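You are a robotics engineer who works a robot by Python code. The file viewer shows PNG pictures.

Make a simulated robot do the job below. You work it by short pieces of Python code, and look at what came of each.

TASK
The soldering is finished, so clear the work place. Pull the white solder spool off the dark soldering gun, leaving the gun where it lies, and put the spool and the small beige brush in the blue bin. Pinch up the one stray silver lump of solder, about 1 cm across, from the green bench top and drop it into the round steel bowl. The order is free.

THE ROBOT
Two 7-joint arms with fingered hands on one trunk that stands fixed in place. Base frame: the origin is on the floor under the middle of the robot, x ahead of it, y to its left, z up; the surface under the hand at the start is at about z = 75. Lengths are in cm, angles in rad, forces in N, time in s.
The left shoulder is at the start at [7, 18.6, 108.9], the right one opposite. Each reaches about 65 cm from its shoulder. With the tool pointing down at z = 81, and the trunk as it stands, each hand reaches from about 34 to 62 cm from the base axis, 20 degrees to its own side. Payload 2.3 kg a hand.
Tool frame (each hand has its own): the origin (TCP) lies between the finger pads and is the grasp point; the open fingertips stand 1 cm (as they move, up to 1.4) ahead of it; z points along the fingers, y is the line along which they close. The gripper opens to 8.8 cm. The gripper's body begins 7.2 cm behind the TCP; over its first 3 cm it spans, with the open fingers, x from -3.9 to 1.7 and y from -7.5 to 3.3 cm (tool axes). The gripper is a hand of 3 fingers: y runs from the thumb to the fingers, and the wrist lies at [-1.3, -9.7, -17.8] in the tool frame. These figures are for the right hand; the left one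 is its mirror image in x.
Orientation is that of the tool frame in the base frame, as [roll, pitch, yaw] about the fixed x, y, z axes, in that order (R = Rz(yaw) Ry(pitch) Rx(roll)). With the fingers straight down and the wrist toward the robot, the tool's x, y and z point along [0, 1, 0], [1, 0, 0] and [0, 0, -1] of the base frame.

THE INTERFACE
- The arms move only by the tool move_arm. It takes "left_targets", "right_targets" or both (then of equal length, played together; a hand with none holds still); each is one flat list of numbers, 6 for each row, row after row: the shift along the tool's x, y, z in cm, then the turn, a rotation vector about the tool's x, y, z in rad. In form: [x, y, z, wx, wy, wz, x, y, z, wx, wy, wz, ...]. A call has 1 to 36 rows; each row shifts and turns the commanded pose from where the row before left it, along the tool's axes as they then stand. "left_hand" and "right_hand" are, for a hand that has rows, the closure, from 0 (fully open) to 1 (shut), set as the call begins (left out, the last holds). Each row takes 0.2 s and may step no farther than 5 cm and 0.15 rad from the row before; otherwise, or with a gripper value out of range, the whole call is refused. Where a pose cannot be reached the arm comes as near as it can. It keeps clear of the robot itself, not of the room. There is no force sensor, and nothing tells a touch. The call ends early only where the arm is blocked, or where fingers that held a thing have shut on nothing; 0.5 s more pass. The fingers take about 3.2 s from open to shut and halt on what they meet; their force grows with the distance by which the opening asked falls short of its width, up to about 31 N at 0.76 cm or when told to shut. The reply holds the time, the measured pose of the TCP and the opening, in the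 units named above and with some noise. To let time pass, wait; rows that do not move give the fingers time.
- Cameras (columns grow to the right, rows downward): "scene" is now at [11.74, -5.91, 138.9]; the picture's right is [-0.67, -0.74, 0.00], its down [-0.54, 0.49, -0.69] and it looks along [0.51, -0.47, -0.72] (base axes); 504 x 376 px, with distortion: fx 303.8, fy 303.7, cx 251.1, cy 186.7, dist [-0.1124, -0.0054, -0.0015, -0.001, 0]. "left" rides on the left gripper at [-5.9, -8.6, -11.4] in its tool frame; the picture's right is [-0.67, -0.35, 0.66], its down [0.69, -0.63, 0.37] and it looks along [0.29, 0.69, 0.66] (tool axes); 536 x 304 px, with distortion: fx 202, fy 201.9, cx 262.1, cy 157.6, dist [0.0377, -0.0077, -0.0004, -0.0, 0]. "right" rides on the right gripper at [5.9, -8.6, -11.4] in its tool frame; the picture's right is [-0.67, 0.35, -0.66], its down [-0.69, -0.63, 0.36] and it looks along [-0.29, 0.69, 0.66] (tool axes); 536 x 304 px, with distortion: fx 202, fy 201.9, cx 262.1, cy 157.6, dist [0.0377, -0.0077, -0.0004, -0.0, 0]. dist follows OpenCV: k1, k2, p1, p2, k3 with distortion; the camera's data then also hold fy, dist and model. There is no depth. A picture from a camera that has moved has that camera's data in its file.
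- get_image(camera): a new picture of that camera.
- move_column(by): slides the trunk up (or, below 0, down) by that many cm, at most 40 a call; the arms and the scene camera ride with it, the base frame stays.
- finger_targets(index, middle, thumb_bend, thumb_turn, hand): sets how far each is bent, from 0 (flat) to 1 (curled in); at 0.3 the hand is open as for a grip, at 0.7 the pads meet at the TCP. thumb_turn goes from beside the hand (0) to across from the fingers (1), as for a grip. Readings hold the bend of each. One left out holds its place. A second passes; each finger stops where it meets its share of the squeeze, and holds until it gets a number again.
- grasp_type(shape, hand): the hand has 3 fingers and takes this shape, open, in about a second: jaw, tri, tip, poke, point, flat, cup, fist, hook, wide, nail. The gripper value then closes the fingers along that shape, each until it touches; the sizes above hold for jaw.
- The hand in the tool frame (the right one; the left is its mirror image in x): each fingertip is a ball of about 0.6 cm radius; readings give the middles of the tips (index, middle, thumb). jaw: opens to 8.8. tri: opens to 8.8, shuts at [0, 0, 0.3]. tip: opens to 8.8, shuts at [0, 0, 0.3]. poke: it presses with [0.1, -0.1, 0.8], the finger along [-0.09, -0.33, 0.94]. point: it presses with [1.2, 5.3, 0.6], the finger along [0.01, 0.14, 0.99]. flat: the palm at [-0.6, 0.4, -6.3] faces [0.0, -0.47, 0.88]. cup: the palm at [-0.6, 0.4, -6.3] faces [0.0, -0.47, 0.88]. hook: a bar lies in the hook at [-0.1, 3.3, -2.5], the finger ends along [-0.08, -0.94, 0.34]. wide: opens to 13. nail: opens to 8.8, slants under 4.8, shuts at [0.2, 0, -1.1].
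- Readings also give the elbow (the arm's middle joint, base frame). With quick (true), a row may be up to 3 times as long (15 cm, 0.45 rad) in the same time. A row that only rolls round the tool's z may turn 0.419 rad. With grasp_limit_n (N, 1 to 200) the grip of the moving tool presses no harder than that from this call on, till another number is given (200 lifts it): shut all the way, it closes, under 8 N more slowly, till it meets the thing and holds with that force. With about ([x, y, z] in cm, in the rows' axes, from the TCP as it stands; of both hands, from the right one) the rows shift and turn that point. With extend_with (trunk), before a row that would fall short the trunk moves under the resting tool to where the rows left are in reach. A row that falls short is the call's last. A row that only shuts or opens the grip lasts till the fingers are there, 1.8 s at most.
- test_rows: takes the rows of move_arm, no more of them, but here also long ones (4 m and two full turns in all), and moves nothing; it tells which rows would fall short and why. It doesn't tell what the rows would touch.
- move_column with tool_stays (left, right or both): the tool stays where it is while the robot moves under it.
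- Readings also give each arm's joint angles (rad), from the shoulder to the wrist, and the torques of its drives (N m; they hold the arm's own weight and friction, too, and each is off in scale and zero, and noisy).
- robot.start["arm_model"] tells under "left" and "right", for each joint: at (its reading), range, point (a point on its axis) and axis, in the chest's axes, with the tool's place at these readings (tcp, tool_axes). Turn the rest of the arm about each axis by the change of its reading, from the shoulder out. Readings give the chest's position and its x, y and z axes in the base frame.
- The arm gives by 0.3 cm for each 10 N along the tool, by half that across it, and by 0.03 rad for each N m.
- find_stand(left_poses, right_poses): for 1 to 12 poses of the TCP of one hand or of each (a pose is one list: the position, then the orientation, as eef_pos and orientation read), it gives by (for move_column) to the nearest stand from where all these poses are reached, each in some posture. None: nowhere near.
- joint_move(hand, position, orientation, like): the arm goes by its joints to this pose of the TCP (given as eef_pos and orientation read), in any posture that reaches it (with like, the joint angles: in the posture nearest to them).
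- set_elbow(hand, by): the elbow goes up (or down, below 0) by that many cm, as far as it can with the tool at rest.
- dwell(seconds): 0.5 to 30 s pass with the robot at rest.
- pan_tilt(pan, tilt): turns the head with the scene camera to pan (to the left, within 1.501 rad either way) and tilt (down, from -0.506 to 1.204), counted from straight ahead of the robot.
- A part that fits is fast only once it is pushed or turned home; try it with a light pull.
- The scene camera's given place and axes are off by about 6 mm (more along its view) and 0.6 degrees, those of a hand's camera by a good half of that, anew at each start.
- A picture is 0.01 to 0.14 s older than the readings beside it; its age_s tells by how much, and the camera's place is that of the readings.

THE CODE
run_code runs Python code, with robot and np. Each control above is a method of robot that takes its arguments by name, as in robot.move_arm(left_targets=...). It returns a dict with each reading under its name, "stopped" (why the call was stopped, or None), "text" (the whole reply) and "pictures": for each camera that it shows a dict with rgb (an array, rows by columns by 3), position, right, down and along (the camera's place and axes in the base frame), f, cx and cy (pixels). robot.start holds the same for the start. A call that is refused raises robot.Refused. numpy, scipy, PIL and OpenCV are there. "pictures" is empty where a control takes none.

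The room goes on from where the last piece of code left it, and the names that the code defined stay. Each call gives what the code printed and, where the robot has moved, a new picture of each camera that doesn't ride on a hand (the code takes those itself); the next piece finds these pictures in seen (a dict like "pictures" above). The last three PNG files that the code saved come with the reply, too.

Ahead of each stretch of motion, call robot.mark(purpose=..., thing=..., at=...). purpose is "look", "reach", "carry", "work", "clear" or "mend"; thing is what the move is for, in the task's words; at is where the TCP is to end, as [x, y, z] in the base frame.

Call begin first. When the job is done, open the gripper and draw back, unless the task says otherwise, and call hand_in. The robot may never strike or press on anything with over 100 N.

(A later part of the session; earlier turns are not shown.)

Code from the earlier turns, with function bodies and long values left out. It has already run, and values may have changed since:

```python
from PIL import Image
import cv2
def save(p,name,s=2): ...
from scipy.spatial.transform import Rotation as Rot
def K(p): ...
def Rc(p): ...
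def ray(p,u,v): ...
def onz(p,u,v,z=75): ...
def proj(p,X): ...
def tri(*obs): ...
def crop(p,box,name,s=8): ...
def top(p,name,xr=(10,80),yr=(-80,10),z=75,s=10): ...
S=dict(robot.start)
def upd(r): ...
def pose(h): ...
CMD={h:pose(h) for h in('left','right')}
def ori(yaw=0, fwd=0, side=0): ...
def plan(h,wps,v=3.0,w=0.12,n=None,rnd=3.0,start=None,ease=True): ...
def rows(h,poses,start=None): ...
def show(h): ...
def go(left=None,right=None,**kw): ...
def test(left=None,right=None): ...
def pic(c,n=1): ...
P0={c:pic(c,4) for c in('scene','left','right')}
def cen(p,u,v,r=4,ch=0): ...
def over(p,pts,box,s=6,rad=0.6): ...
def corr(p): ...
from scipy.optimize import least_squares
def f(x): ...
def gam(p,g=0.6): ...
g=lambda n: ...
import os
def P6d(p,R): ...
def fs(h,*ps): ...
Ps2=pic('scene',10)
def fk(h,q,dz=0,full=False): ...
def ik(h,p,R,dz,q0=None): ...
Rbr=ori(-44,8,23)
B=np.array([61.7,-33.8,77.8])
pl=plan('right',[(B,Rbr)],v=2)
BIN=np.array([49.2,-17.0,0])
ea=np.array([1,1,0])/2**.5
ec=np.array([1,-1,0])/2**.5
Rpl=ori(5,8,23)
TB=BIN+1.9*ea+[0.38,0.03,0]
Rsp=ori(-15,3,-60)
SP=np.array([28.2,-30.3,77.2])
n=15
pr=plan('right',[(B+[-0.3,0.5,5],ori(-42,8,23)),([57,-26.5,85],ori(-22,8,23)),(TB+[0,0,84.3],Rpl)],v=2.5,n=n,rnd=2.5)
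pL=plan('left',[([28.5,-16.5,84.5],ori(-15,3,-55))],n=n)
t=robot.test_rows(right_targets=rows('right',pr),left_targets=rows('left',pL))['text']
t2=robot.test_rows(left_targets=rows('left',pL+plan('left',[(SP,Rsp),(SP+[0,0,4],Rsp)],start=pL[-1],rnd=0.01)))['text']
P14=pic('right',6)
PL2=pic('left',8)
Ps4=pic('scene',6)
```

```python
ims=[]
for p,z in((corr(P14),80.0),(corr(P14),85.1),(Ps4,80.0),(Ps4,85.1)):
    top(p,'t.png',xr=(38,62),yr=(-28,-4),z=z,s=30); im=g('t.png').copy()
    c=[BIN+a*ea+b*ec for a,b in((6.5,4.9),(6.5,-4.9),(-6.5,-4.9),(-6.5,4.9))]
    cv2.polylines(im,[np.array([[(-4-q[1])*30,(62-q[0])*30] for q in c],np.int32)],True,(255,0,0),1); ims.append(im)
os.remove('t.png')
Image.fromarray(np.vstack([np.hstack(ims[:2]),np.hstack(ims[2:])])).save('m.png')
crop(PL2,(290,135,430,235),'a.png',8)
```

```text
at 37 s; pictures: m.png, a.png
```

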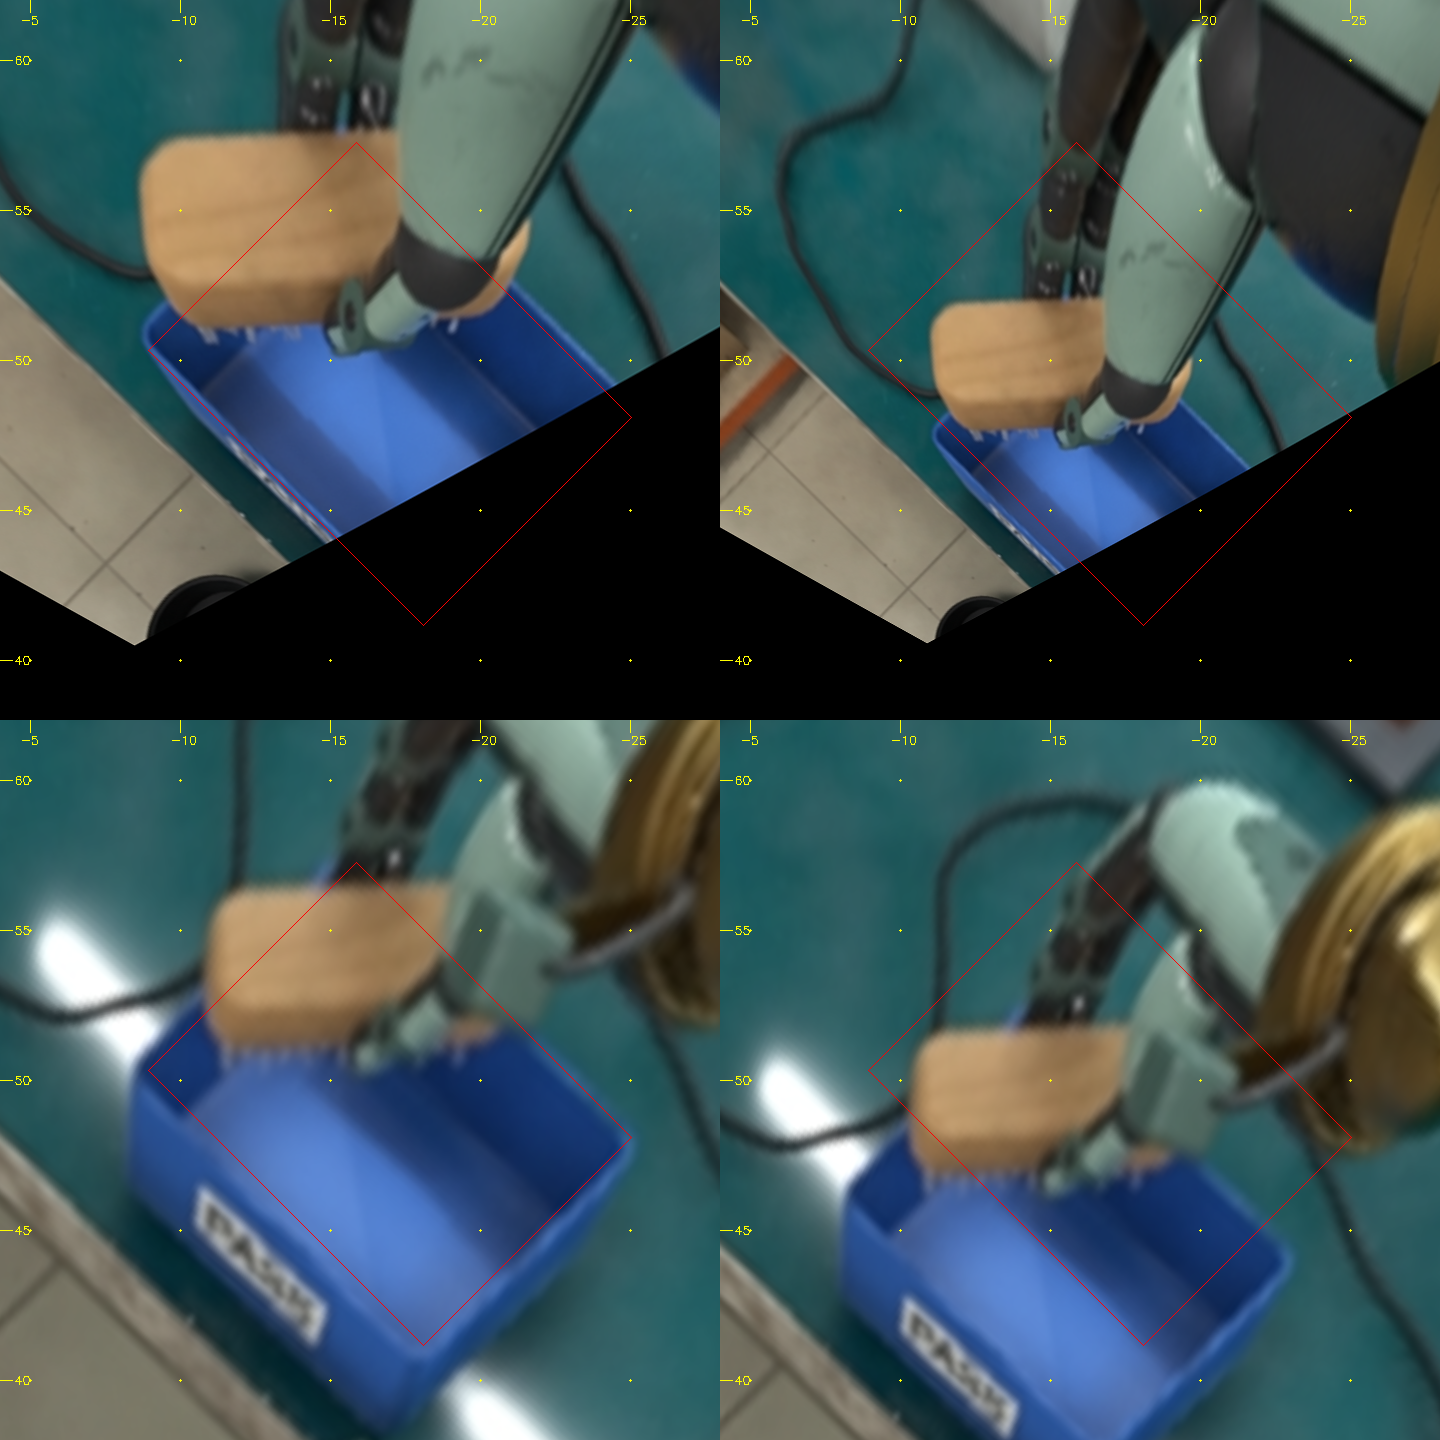

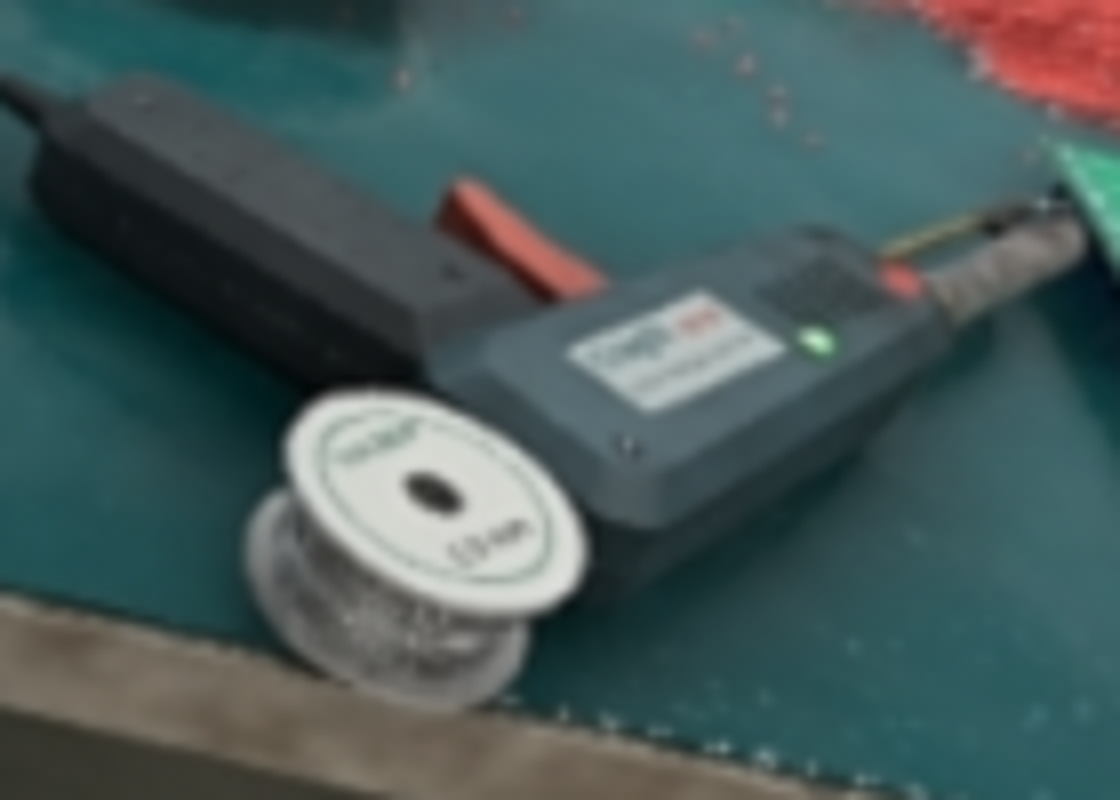

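```python
TB2=TB+[0,-0.2,78.15]
robot.mark(purpose='carry',thing='small beige brush',at=TB2.tolist())
r=go(right=plan('right',[(TB2,Rpl)],v=1.6))
if not r['stopped'] and abs(pose('right')[0][2]-78.1)<0.4:
    robot.mark(purpose='clear',thing='small beige brush',at=(TB2+[0,0,6]).tolist())
    r=go(right=[CMD['right']],right_hand=0.48)
P15=pic('right',4); save(P15,'a.png'); PL3=pic('left',8); save(PL3,'b.png')
cl=lambda u,v:(PL2,290+u/8-.5,135+v/8-.5)
def fromtop(p,px,py): return (p,*proj(p,[44-py/40,-24-px/40,78.3])[0])
R_=corr(P0['right'])
for nm,a,b,c in[('spool',(433,493),(263,634),(231,657)),('screw',(627,443),(405,672),(387,701)),('label1',(566,353),(458,592),(433,620)),('label2',(646,411),(455,664),(433,692)),('hscrew',(450,270),(464,497),(448,526))]:
    print(nm,tri(cl(*a),fromtop(R_,*b)),tri(cl(*a),fromtop(R_,*b),fromtop(Ps2,*c)),onz(*cl(*a),78.5))
```

```text
right pos [ 51.08 -15.96  78.08] cmd [ 50.92 -15.83  78.15] rot err [0.001, -0.0, 0.001] open 2.97 tips [[0.53, 1.89, 0.26], [-1.04, 1.74, 0.34], [0.07, -2.55, 0.27]] 
  q [2.121, 0.611, 0.405, 1.62, -1.011, 0.059, 0.539] tau [2.69, -0.91, 1.46, -0.62, -0.22, -0.28, -0.11] elbow [24.61, -30.96, 106.17] bend [0.59, 0.59, 0.55, 1.0] chest [0.37, -0.15, 97.91]
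stopped: None t 38.9
right pos [ 51.17 -15.96  77.81] cmd [ 50.92 -15.83  78.15] rot err [0.001, -0.0, 0.001] open 4.51 tips [[0.57, 2.81, 0.36], [-0.96, 2.93, 0.34], [0.08, -3.09, 0.31]] 
  q [2.119, 0.607, 0.4, 1.62, -1.009, 0.066, 0.539] tau [4.3, -0.55, 2.92, -2.74, -0.02, 0.43, 0.01] elbow [24.72, -30.92, 105.94] bend [0.5, 0.49, 0.5, 1.0] chest [0.42, -0.14, 97.9]
stopped: None t 40.0
spool (array([ 28.55, -30.65,  77.23]), [0.03, 0.03]) (array([ 28.3 , -30.45,  77.28]), [0.26, 0.27, 0.5]) [ 28.08 -29.08  78.5 ]
screw (array([ 27.36, -34.19,  77.86]), [0.02, 0.02]) (array([ 27.09, -34.05,  77.89]), [0.27, 0.27, 0.52]) [ 27.16 -33.25  78.5 ]
label1 (array([ 29.36, -35.54,  77.8 ]), [0.02, 0.02]) (array([ 29.09, -35.32,  77.85]), [0.2, 0.32, 0.5]) [ 29.01 -34.44  78.5 ]
label2 (array([ 27.64, -35.48,  77.76]), [0.06, 0.06]) (array([ 27.35, -35.3 ,  77.8 ]), [0.32, 0.25, 0.54]) [ 27.44 -34.35  78.5 ]
hscrew (array([ 31.89, -35.7 ,  77.74]), [0.07, 0.07]) (array([ 31.55, -35.56,  77.82]), [0.33, 0.24, 0.53]) [ 31.5  -34.54  78.5 ]
at 40 s; pictures: scene, a.png, b.png
```

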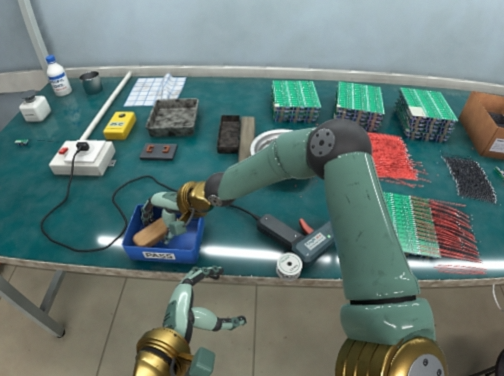

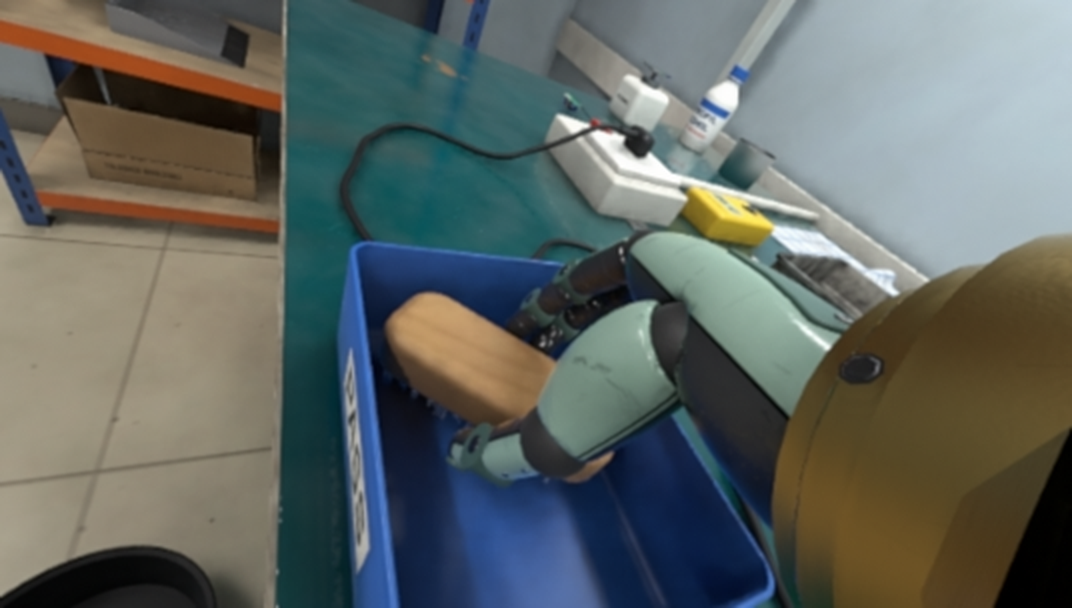

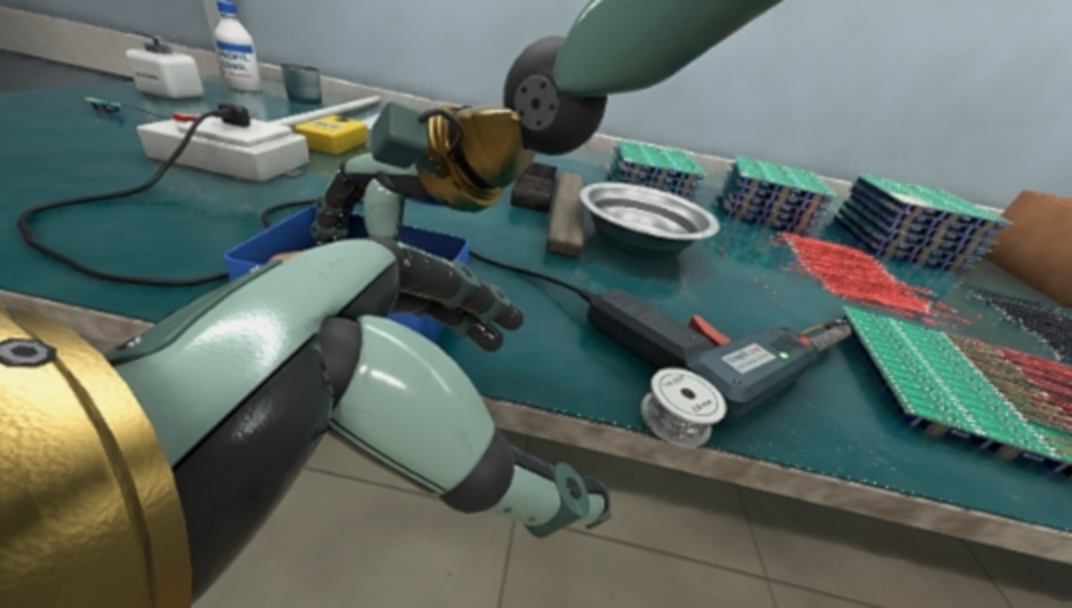

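```python
tl=pose('left')[0]+pose('left')[1].apply(S['left_fingertips']); tr=pose('right')[0]+pose('right')[1].apply(S['right_fingertips'])
Image.fromarray(over(PL3,tl,(205,125,325,285),6,0.55)).save('a.png')
tl0=np.array(robot.start['left_eef_pos'])+Rot.from_euler('xyz',robot.start['left_orientation']).apply(robot.start['left_fingertips'])
Image.fromarray(over(P0['left'],tl0,(205,125,325,285),6,0.55)).save('b.png')
topf=[cl(*a) for a in[(283,450),(310,403),(380,387),(470,410),(550,468),(590,545),(560,603),(490,620),(400,595),(320,530)]]
botf=[cl(*a) for a in[(270,495),(243,555),(275,625),(350,685),(430,712),(500,690),(530,635)]]
def fitc(ob,z):
    pts=np.array([onz(*o,z)[:2] for o in ob]); s=least_squares(lambda x:np.linalg.norm(pts-x[:2],axis=1)-x[2],[28,-30,2.3]); return s.x
for z in(77.2,77.5,77.8): print('top',z,fitc(topf,z))
for z in(75,75.3,75.6): print('bot',z,fitc(botf,z))
for a in[(403,77),(745,63),(705,37),(514,12),(347,14)]: print(onz(*cl(*a),75.1))
```

```text
top 77.2 [ 28.58 -30.7    2.57]
top 77.5 [ 28.46 -30.33   2.52]
top 77.8 [ 28.34 -29.96   2.48]
bot 75 [ 28.51 -30.51   2.45]
bot 75.3 [ 28.4  -30.18   2.42]
bot 75.6 [ 28.3  -29.85   2.38]
[ 39.51 -46.35  75.1 ]
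[ 35.65 -57.69  75.1 ]
[ 37.06 -58.03  75.1 ]
[ 40.49 -53.21  75.1 ]
[ 42.48 -47.78  75.1 ]
at 40 s; pictures: a.png, b.png
```

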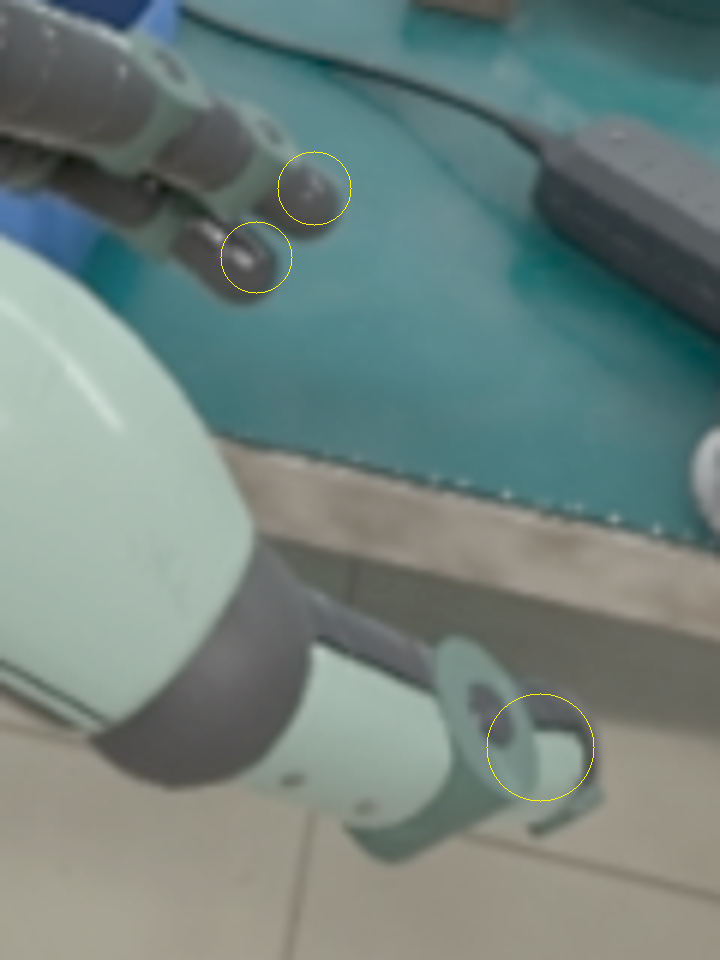

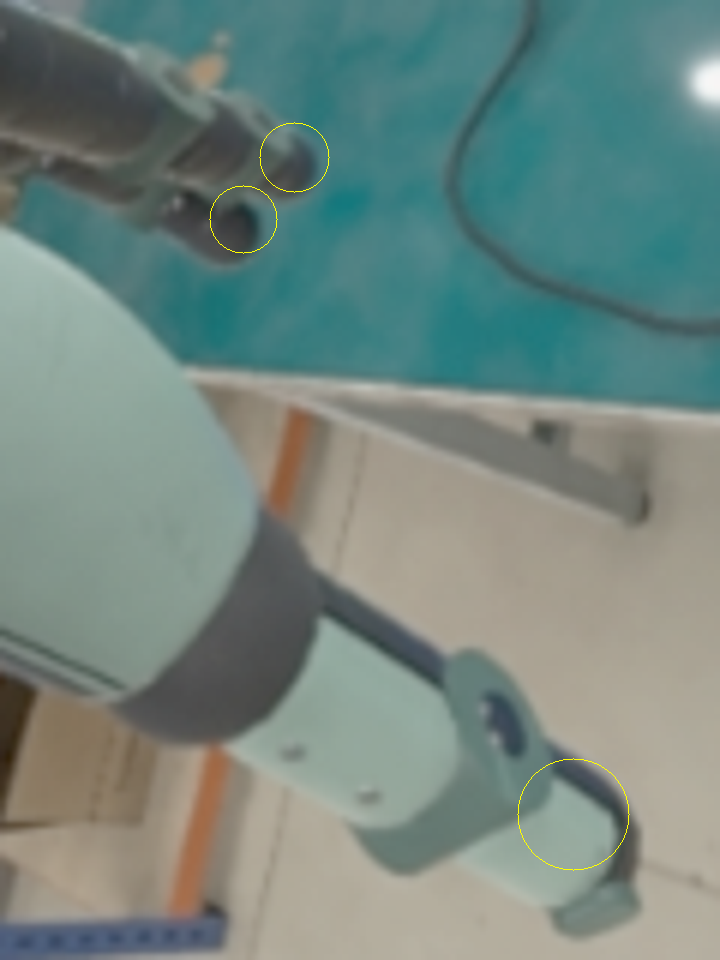

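```python
Rg=ori(5,0,0); G=np.array([28.4,-36.3,78.9])
Rsp=ori(-14,2,-60); SP=np.array([28.45,-30.1,76.9])
n=20
pr=plan('right',[(TB2+[-0.2,-0.3,5.5],Rpl),([41,-28,85],ori(5,4,12)),(G+[0.7,0.4,3.6],Rg),(G+[0,0,1.2],Rg)],v=2.6,n=n,rnd=2.5)
pL=[CMD['left']]*10+plan('left',[(SP+[1.0,4.0,1.2],Rsp)],n=10)
t=robot.test_rows(right_targets=rows('right',pr),left_targets=rows('left',pL))['text']; print(t)
if t.startswith('every row'):
    r=go(right=pr[:4])
    robot.mark(purpose='reach',thing='dark soldering gun (to steady it) and white solder spool',at=G.tolist())
    r=go(right=pr[4:],left=pL[4:],right_hand=0.92,left_hand=0.24)
    P16=pic('right',6); save(P16,'a.png'); PL4=pic('left',8); save(PL4,'b.png')
```

```text
every row is in reach
left fingertips at the last pose, as now bent (base frame): [[33.4, -27.4, 78.4], [33.6, -26.8, 77.2], [25.5, -25.1, 77.7]]
right fingertips at the last pose, as now bent (base frame): [[31.4, -35.6, 79.5], [31.7, -37.0, 79.6], [25.6, -36.6, 79.6]]
right pos [ 50.22 -17.13  83.2 ] cmd [ 50.   -17.01  83.4 ] rot err [-0.003, 0.002, 0.001] open 4.61 tips [[0.48, 2.92, 0.39], [-0.96, 2.93, 0.34], [0.08, -3.09, 0.31]] 
  q [2.302, 0.723, 0.454, 1.698, -1.105, -0.14, 0.595] tau [3.93, -1.73, 3.12, -2.14, 0.14, 0.56, 0.03] elbow [21.47, -32.86, 108.33] bend [0.49, 0.49, 0.49, 1.0] chest [0.41, -0.28, 97.86]
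stopped: None t 41.5
left pos [ 29.63 -25.81  77.95] cmd [ 29.45 -26.1   78.1 ] rot err [-0.004, -0.002, 0.002] open 6.61 tips [[-0.5, 3.99, 0.31], [0.82, 4.02, 0.3], [-0.03, -3.99, 0.17]] 
  q [1.4, -0.22, 1.157, 1.644, -0.017, 0.792, -0.232] tau [5.46, -1.28, 2.55, 0.49, -0.59, 0.15, 0.03] elbow [28.45, 11.56, 93.15] bend [0.39, 0.39, 0.41, 0.99] chest [0.28, -0.39, 97.83]
right pos [ 28.69 -36.38  79.94] cmd [ 28.4 -36.3  80.1] rot err [-0.003, 0.002, 0.005] open 0.6 tips [[0.47, 0.9, 0.4], [-0.88, 0.91, 0.28], [0.05, -0.98, 0.29]] 
  q [2.517, 2.241, 1.075, 2.271, -1.829, -1.491, 0.017] tau [0.83, -3.22, 3.21, 0.69, 0.12, 0.33, 0.02] elbow [0.57, -37.56, 87.07] bend [0.66, 0.67, 0.67, 1.0] chest [0.28, -0.39, 97.83]
stopped: None t 45.7
at 46 s; pictures: scene, a.png, b.png
```

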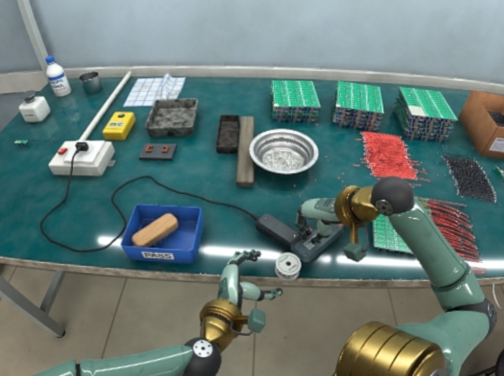

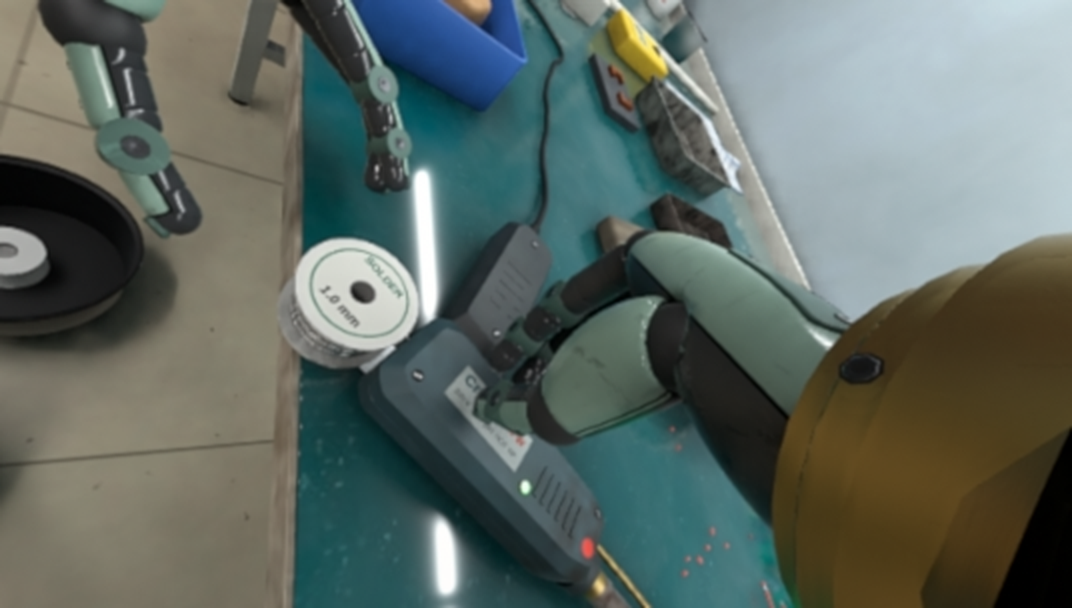

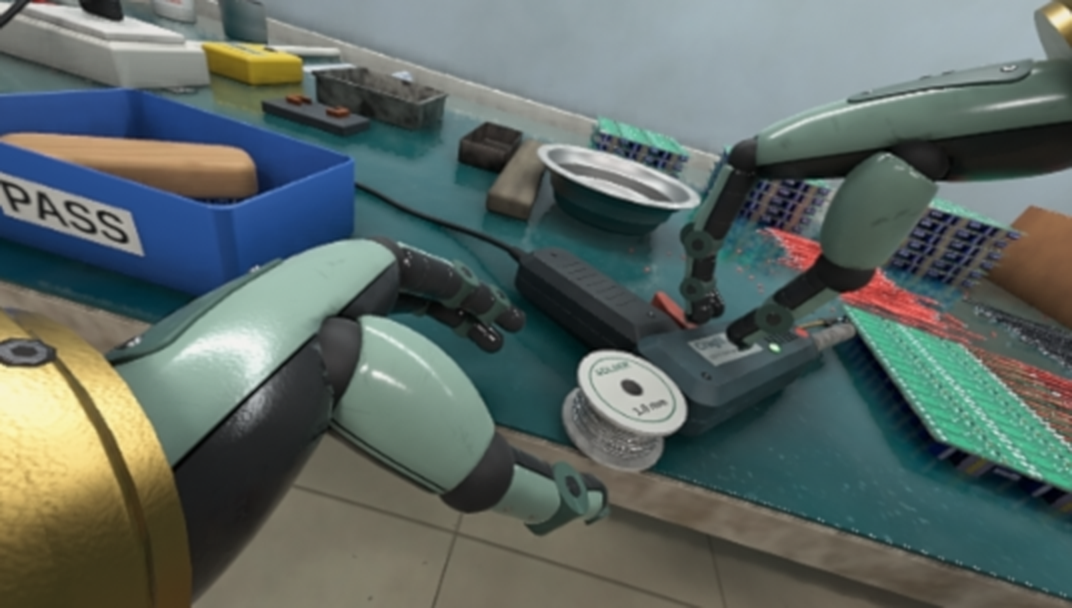

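```python
Rr=corr(P16)
h=lambda p,u,v:(p,u/2-.25,v/2-.25)
print('spool',tri(h(Rr,362.5,291.5),h(PL4,631.5,386.5)),tri(cl(433,493),h(PL4,631.5,386.5)),tri(h(Rr,362.5,291.5),fromtop(R_,263,634)))
print('screw',tri(h(Rr,418,375),h(PL4,706.5,376)))
tl=pose('left')[0]+pose('left')[1].apply(S['left_fingertips']); tr=pose('right')[0]+pose('right')[1].apply(S['right_fingertips'])
print(tl,tr)
Image.fromarray(over(Rr,np.vstack([tl,tr]),(60,60,290,230),5,0.55)).save('a.png')
Image.fromarray(over(PL4,np.vstack([tl,tr]),(210,120,400,280),6,0.55)).save('b.png')
Ps5=pic('scene',8); top(Ps5,'c.png',xr=(38,62),yr=(-28,-4),z=79,s=30)
```

```text
spool (array([ 28.53, -30.58,  77.33]), [0.09, 0.09]) (array([ 28.43, -30.19,  77.65]), [0.03, 0.03]) (array([ 28.48, -30.61,  77.28]), [0.04, 0.04])
screw (array([ 27.28, -34.23,  77.89]), [0.04, 0.04])
[[ 33.37 -27.26  78.38]
 [ 33.6  -26.63  77.25]
 [ 25.72 -25.01  77.74]] [[ 29.55 -35.84  79.54]
 [ 29.67 -37.18  79.66]
 [ 27.71 -36.41  79.65]]
at 46 s; pictures: a.png, b.png, c.png
```

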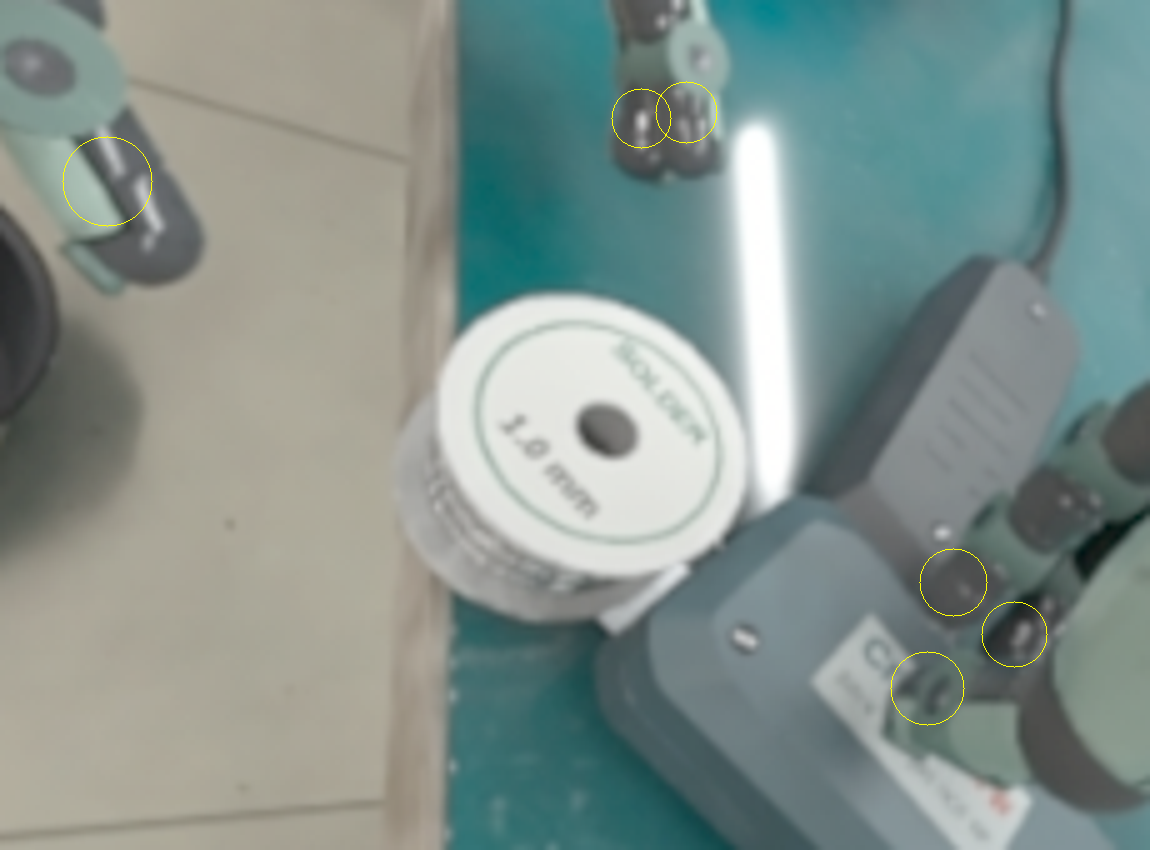

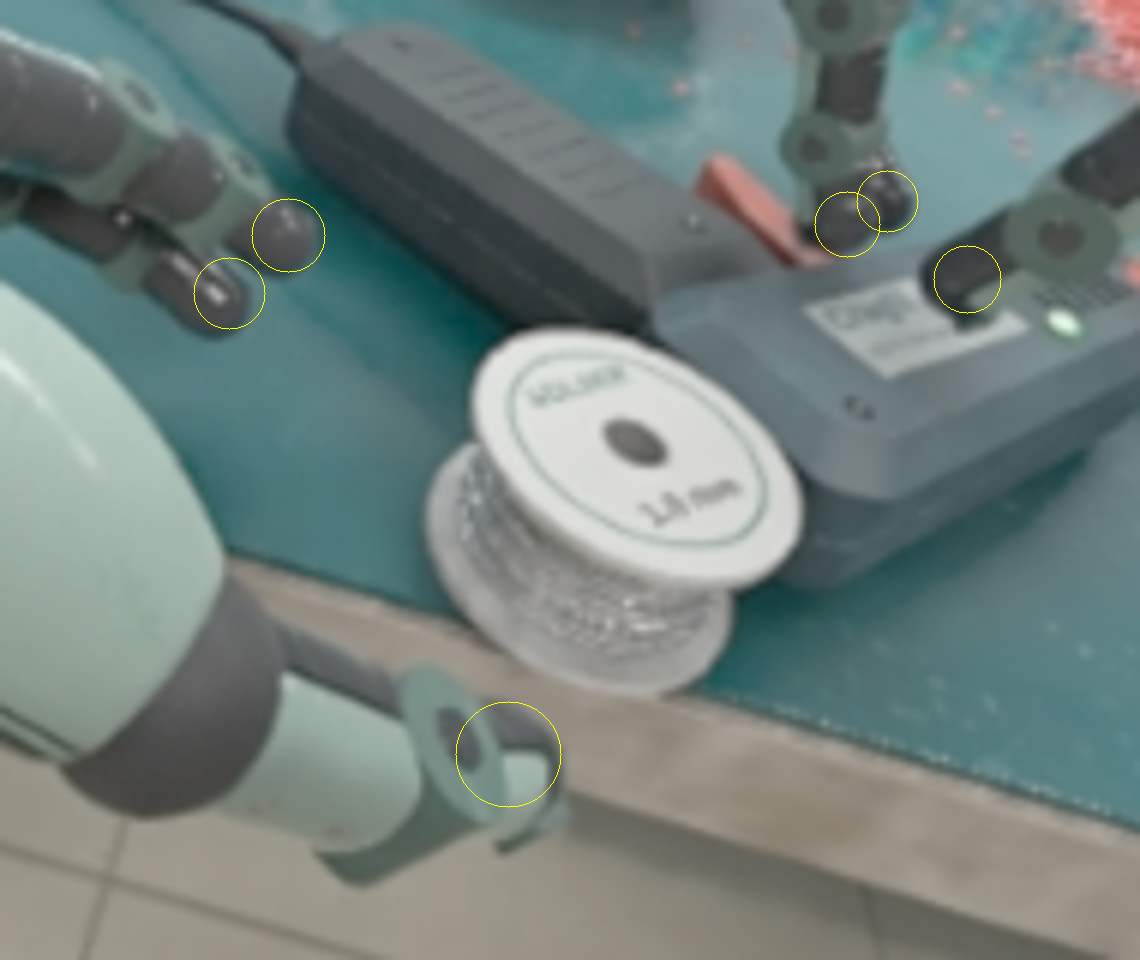

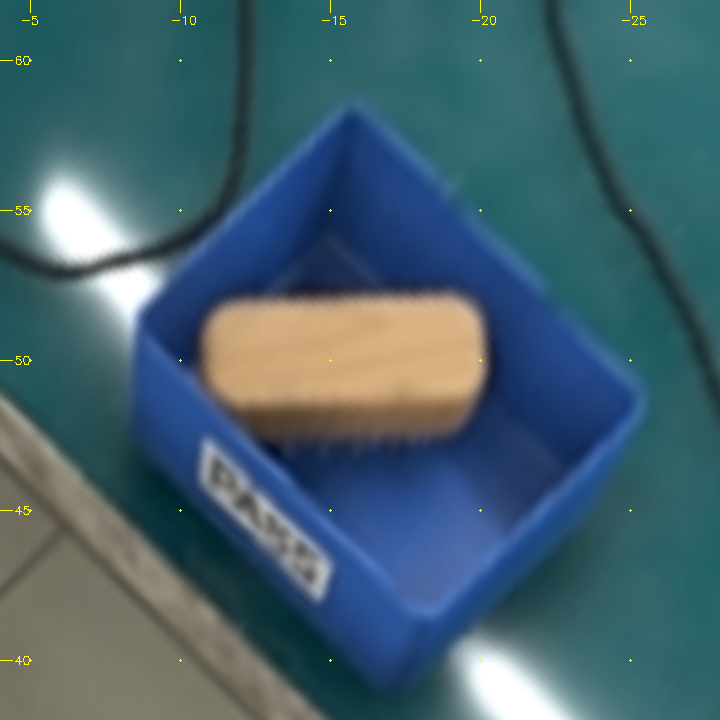

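```python
G=np.array([28.2,-36.2,78.95]); SP=np.array([28.35,-30.2,76.95])
robot.mark(purpose='reach',thing='white solder spool',at=SP.tolist())
r=go(right=plan('right',[(G,Rg)],n=6),left=plan('left',[(SP,Rsp)],n=6))
P17=pic('right',6); PL5=pic('left',6)
tl=pose('left')[0]+pose('left')[1].apply(S['left_fingertips']); tr=pose('right')[0]+pose('right')[1].apply(S['right_fingertips'])
print(tl,tr)
Image.fromarray(over(corr(P17),[],(60,60,290,230),5,0.55)).save('a.png')
Image.fromarray(over(PL5,[],(210,120,400,280),6,0.55)).save('b.png')
```

```text
left pos [ 28.58 -29.9   76.87] cmd [ 28.35 -30.2   76.95] rot err [-0.005, -0.002, 0.003] open 6.61 tips [[-0.5, 3.99, 0.31], [0.82, 4.02, 0.3], [-0.03, -3.99, 0.17]] 
  q [1.271, -0.387, 1.187, 1.388, 0.0, 0.737, -0.326] tau [5.2, -2.97, 2.33, 0.34, -0.5, -0.04, 0.05] elbow [26.33, 8.03, 90.67] bend [0.39, 0.39, 0.41, 0.99] chest [0.19, -0.21, 97.93]
right pos [ 28.24 -36.2   79.26] cmd [ 28.2  -36.2   78.95] rot err [-0.003, -0.0, 0.007] open 0.79 tips [[0.62, 0.89, 0.36], [-0.88, 0.91, 0.28], [-0.1, -0.85, 0.17]] 
  q [2.503, 2.26, 1.047, 2.272, -1.855, -1.459, 0.005] tau [-0.84, -2.02, -0.77, -0.37, 0.13, -0.6, 0.01] elbow [0.0, -37.21, 86.77] bend [0.68, 0.67, 0.67, 1.0] chest [0.19, -0.21, 97.93]
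stopped: None t 47.4
[[ 32.32 -31.36  77.31]
 [ 32.55 -30.73  76.17]
 [ 24.67 -29.1   76.65]] [[ 29.08 -35.51  78.9 ]
 [ 29.22 -37.    78.98]
 [ 27.4  -36.37  79.09]]
at 47 s; pictures: scene, a.png, b.png
```

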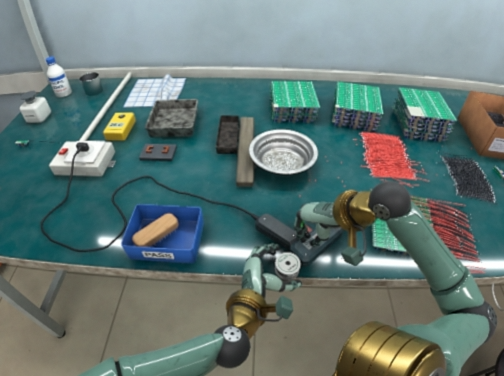

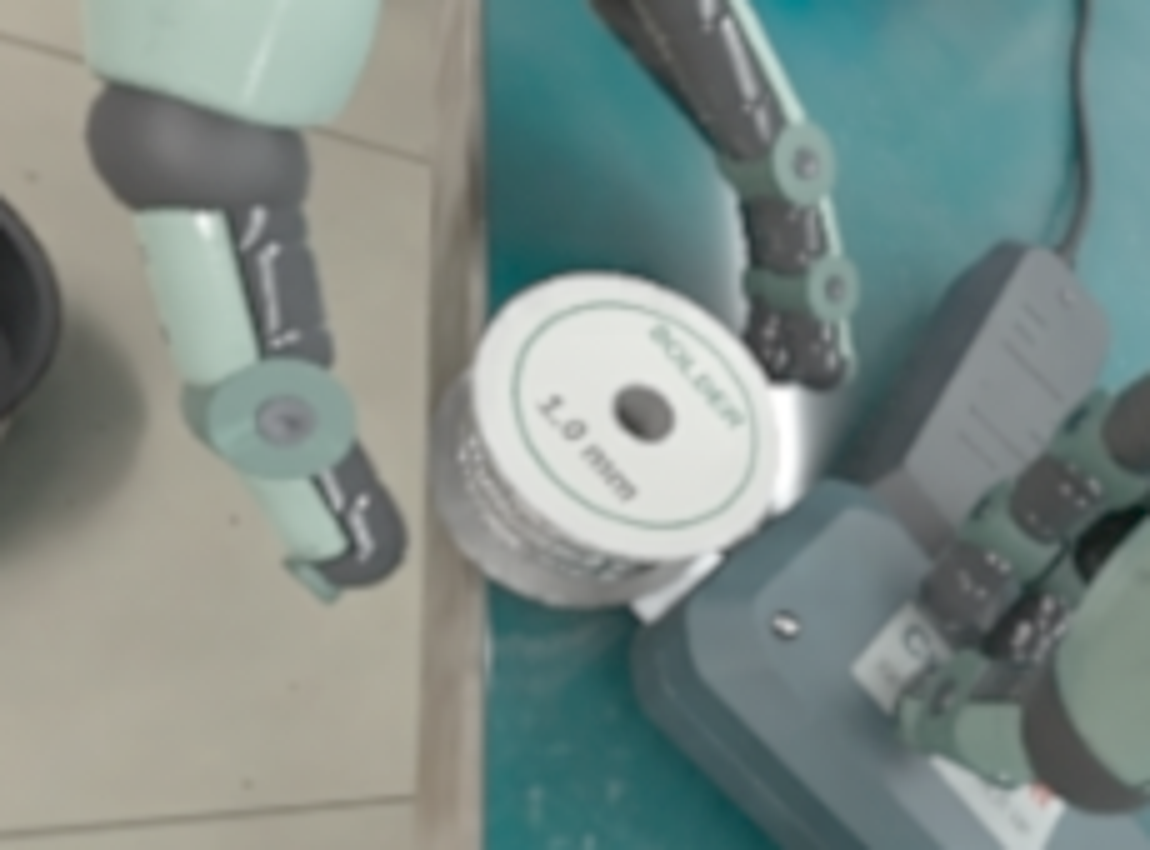

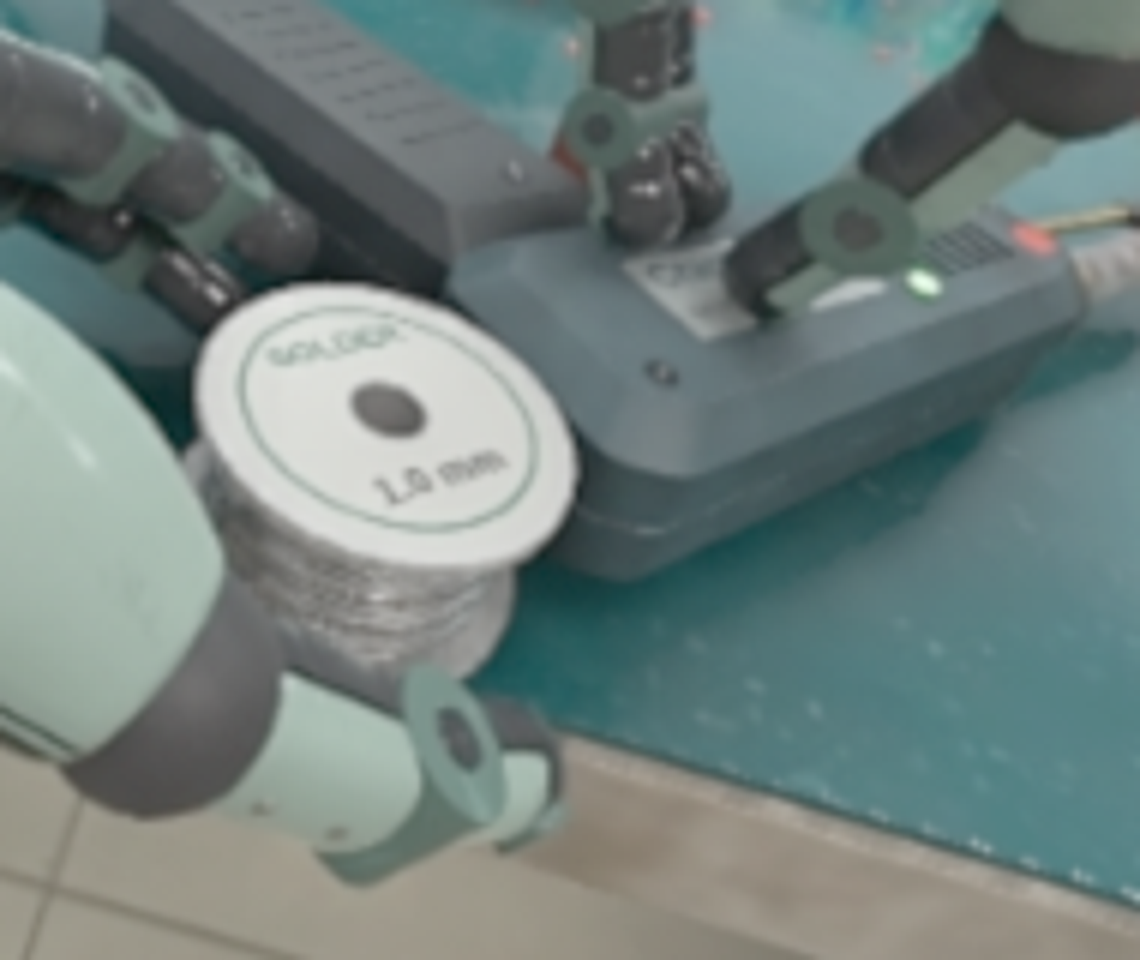

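```python
r=go(left=[CMD['left']],left_hand=1.0,grasp_limit_n=20)
P18=pic('right',6); PL6=pic('left',6)
tl=pose('left')[0]+pose('left')[1].apply(S['left_fingertips']); print(tl); show('right')
Image.fromarray(over(corr(P18),[],(60,60,290,230),5,0.55)).save('a.png')
Image.fromarray(over(PL6,[],(210,120,400,280),6,0.55)).save('b.png')
```

```text
left pos [ 28.61 -29.91  76.84] cmd [ 28.35 -30.2   76.95] rot err [-0.004, -0.002, 0.002] open 3.7 tips [[-0.47, 2.41, 0.33], [0.95, 2.48, 0.25], [-0.03, -2.85, 0.34]] 
  q [1.271, -0.387, 1.187, 1.389, 0.0, 0.738, -0.326] tau [5.61, -2.47, 2.47, 0.19, -0.49, 0.03, 0.02] elbow [26.33, 8.03, 90.67] bend [0.53, 0.54, 0.53, 1.0] chest [0.04, -0.28, 97.89]
stopped: None t 49.3
[[ 30.81 -30.99  77.18]
 [ 31.11 -30.26  75.99]
 [ 25.78 -29.53  76.59]]
right pos [ 28.6  -36.19  79.12] cmd [ 28.2  -36.2   78.95] rot err [-0.007, 0.002, 0.006] open 0.68 tips [[0.48, 0.89, 0.38], [-0.95, 1.05, 0.32], [-0.02, -1.03, 0.21]] 
  q [2.503, 2.262, 1.049, 2.272, -1.854, -1.459, 0.003] tau [-1.65, -1.26, -0.98, 0.33, 0.37, -1.03, -0.01] elbow [0.27, -37.46, 86.6] bend [0.67, 0.67, 0.67, 1.0] chest [0.04, -0.28, 97.89]
at 49 s; pictures: scene, a.png, b.png
```

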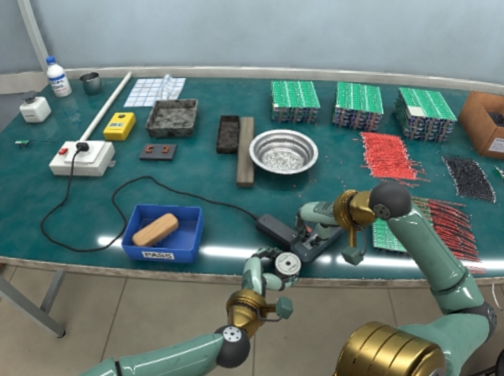

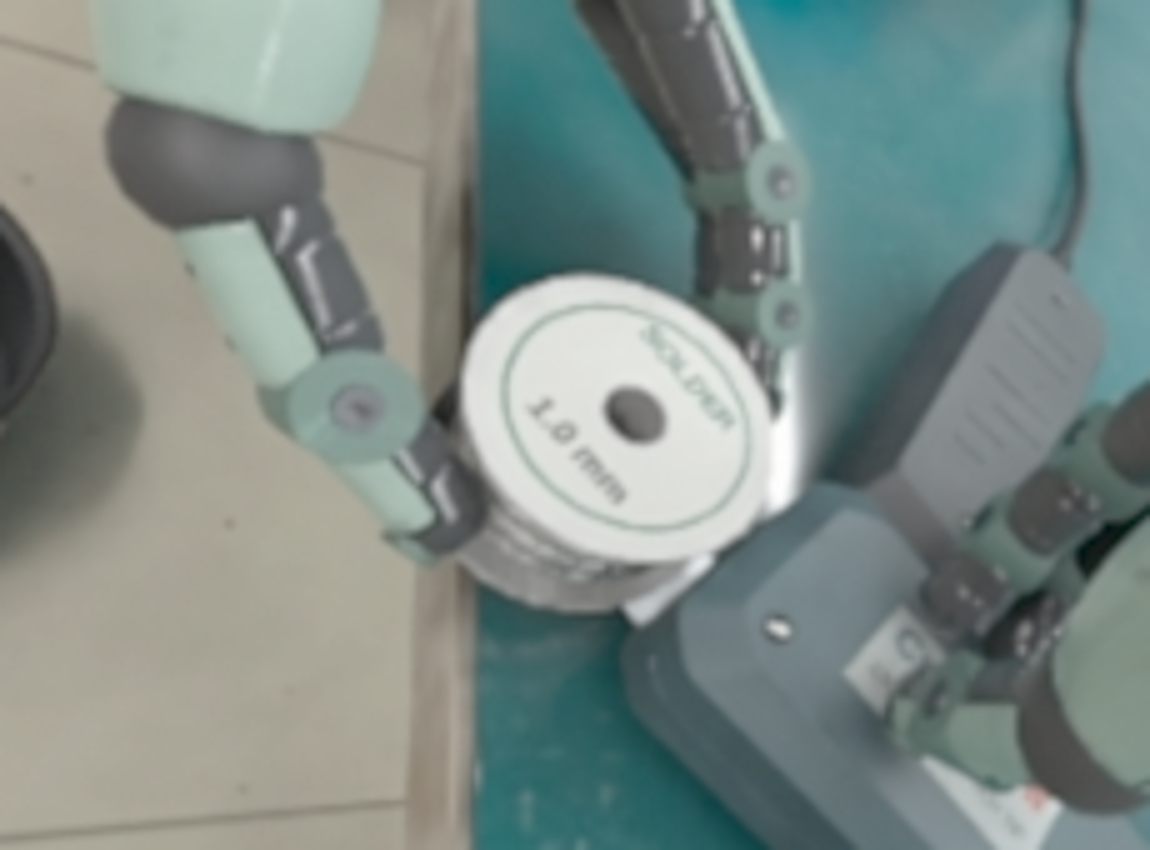

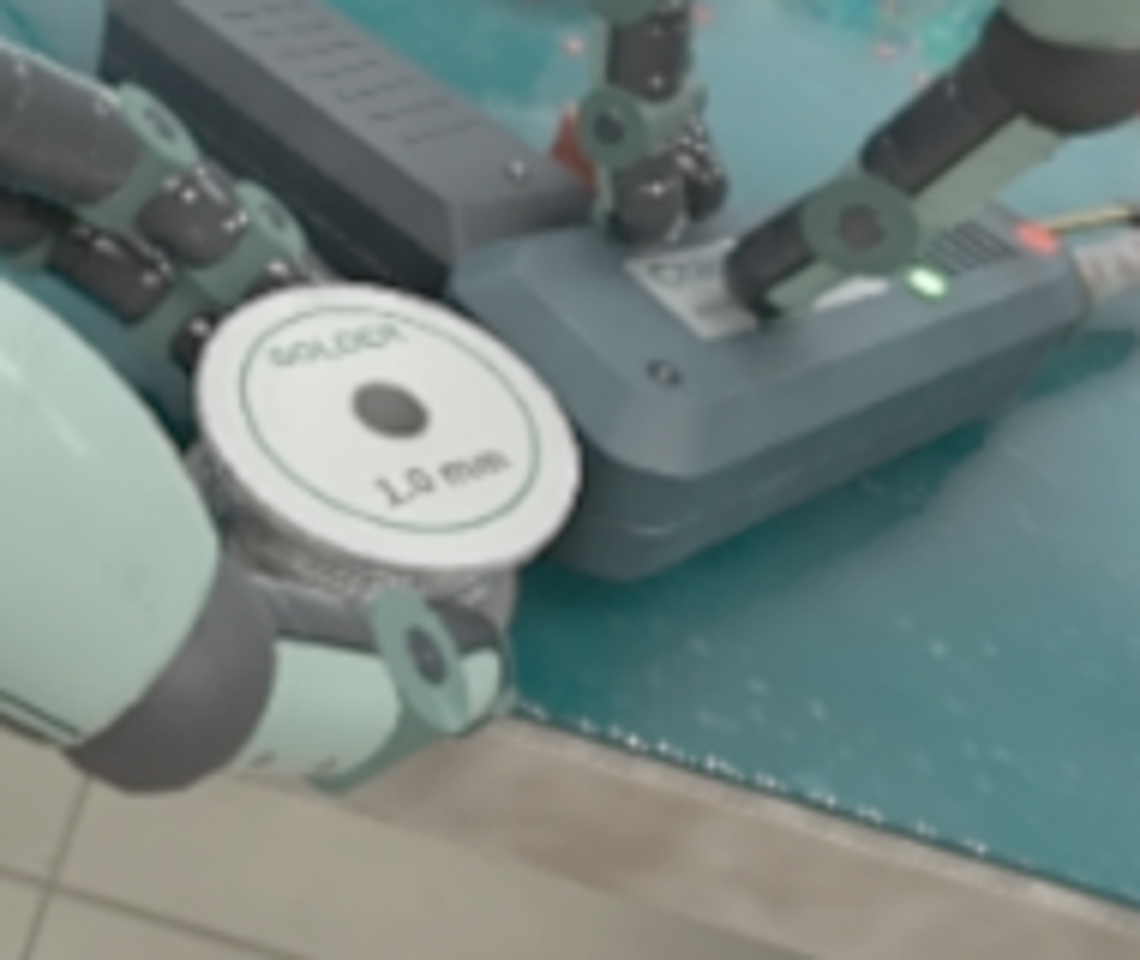

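```python
robot.mark(purpose='work',thing='white solder spool',at=(SP+[0,0,4]).tolist())
r=go(left=[(SP+[0,0,z],Rsp) for z in(0.25,0.6,1.0,1.4)])
P19=pic('right',6); PL7=pic('left',6); show('right')
Image.fromarray(over(corr(P19),[],(60,60,290,230),5,0.55)).save('a.png')
Image.fromarray(over(PL7,[],(210,120,400,280),6,0.55)).save('b.png')
```

```text
left pos [ 28.32 -30.1   78.4 ] cmd [ 28.35 -30.2   78.35] rot err [-0.005, -0.0, 0.003] open 3.63 tips [[-0.3, 2.39, 0.2], [0.95, 2.48, 0.25], [-0.03, -2.85, 0.34]] 
  q [1.325, -0.387, 1.211, 1.429, 0.058, 0.759, -0.342] tau [4.88, -2.19, 2.78, 0.34, -0.85, -0.03, 0.1] elbow [26.65, 7.85, 92.15] bend [0.54, 0.54, 0.54, 1.0] chest [0.03, -0.3, 97.89]
stopped: None t 50.6
right pos [ 28.56 -36.2   79.11] cmd [ 28.2  -36.2   78.95] rot err [-0.004, -0.001, 0.006] open 0.76 tips [[0.49, 1.05, 0.32], [-0.95, 1.05, 0.32], [-0.02, -1.03, 0.21]] 
  q [2.503, 2.258, 1.049, 2.272, -1.854, -1.461, 0.007] tau [-1.39, -1.75, -0.84, 0.25, 0.44, -0.79, 0.02] elbow [0.25, -37.63, 86.66] bend [0.67, 0.67, 0.67, 1.0] chest [0.03, -0.3, 97.89]
at 51 s; pictures: scene, a.png, b.png
```

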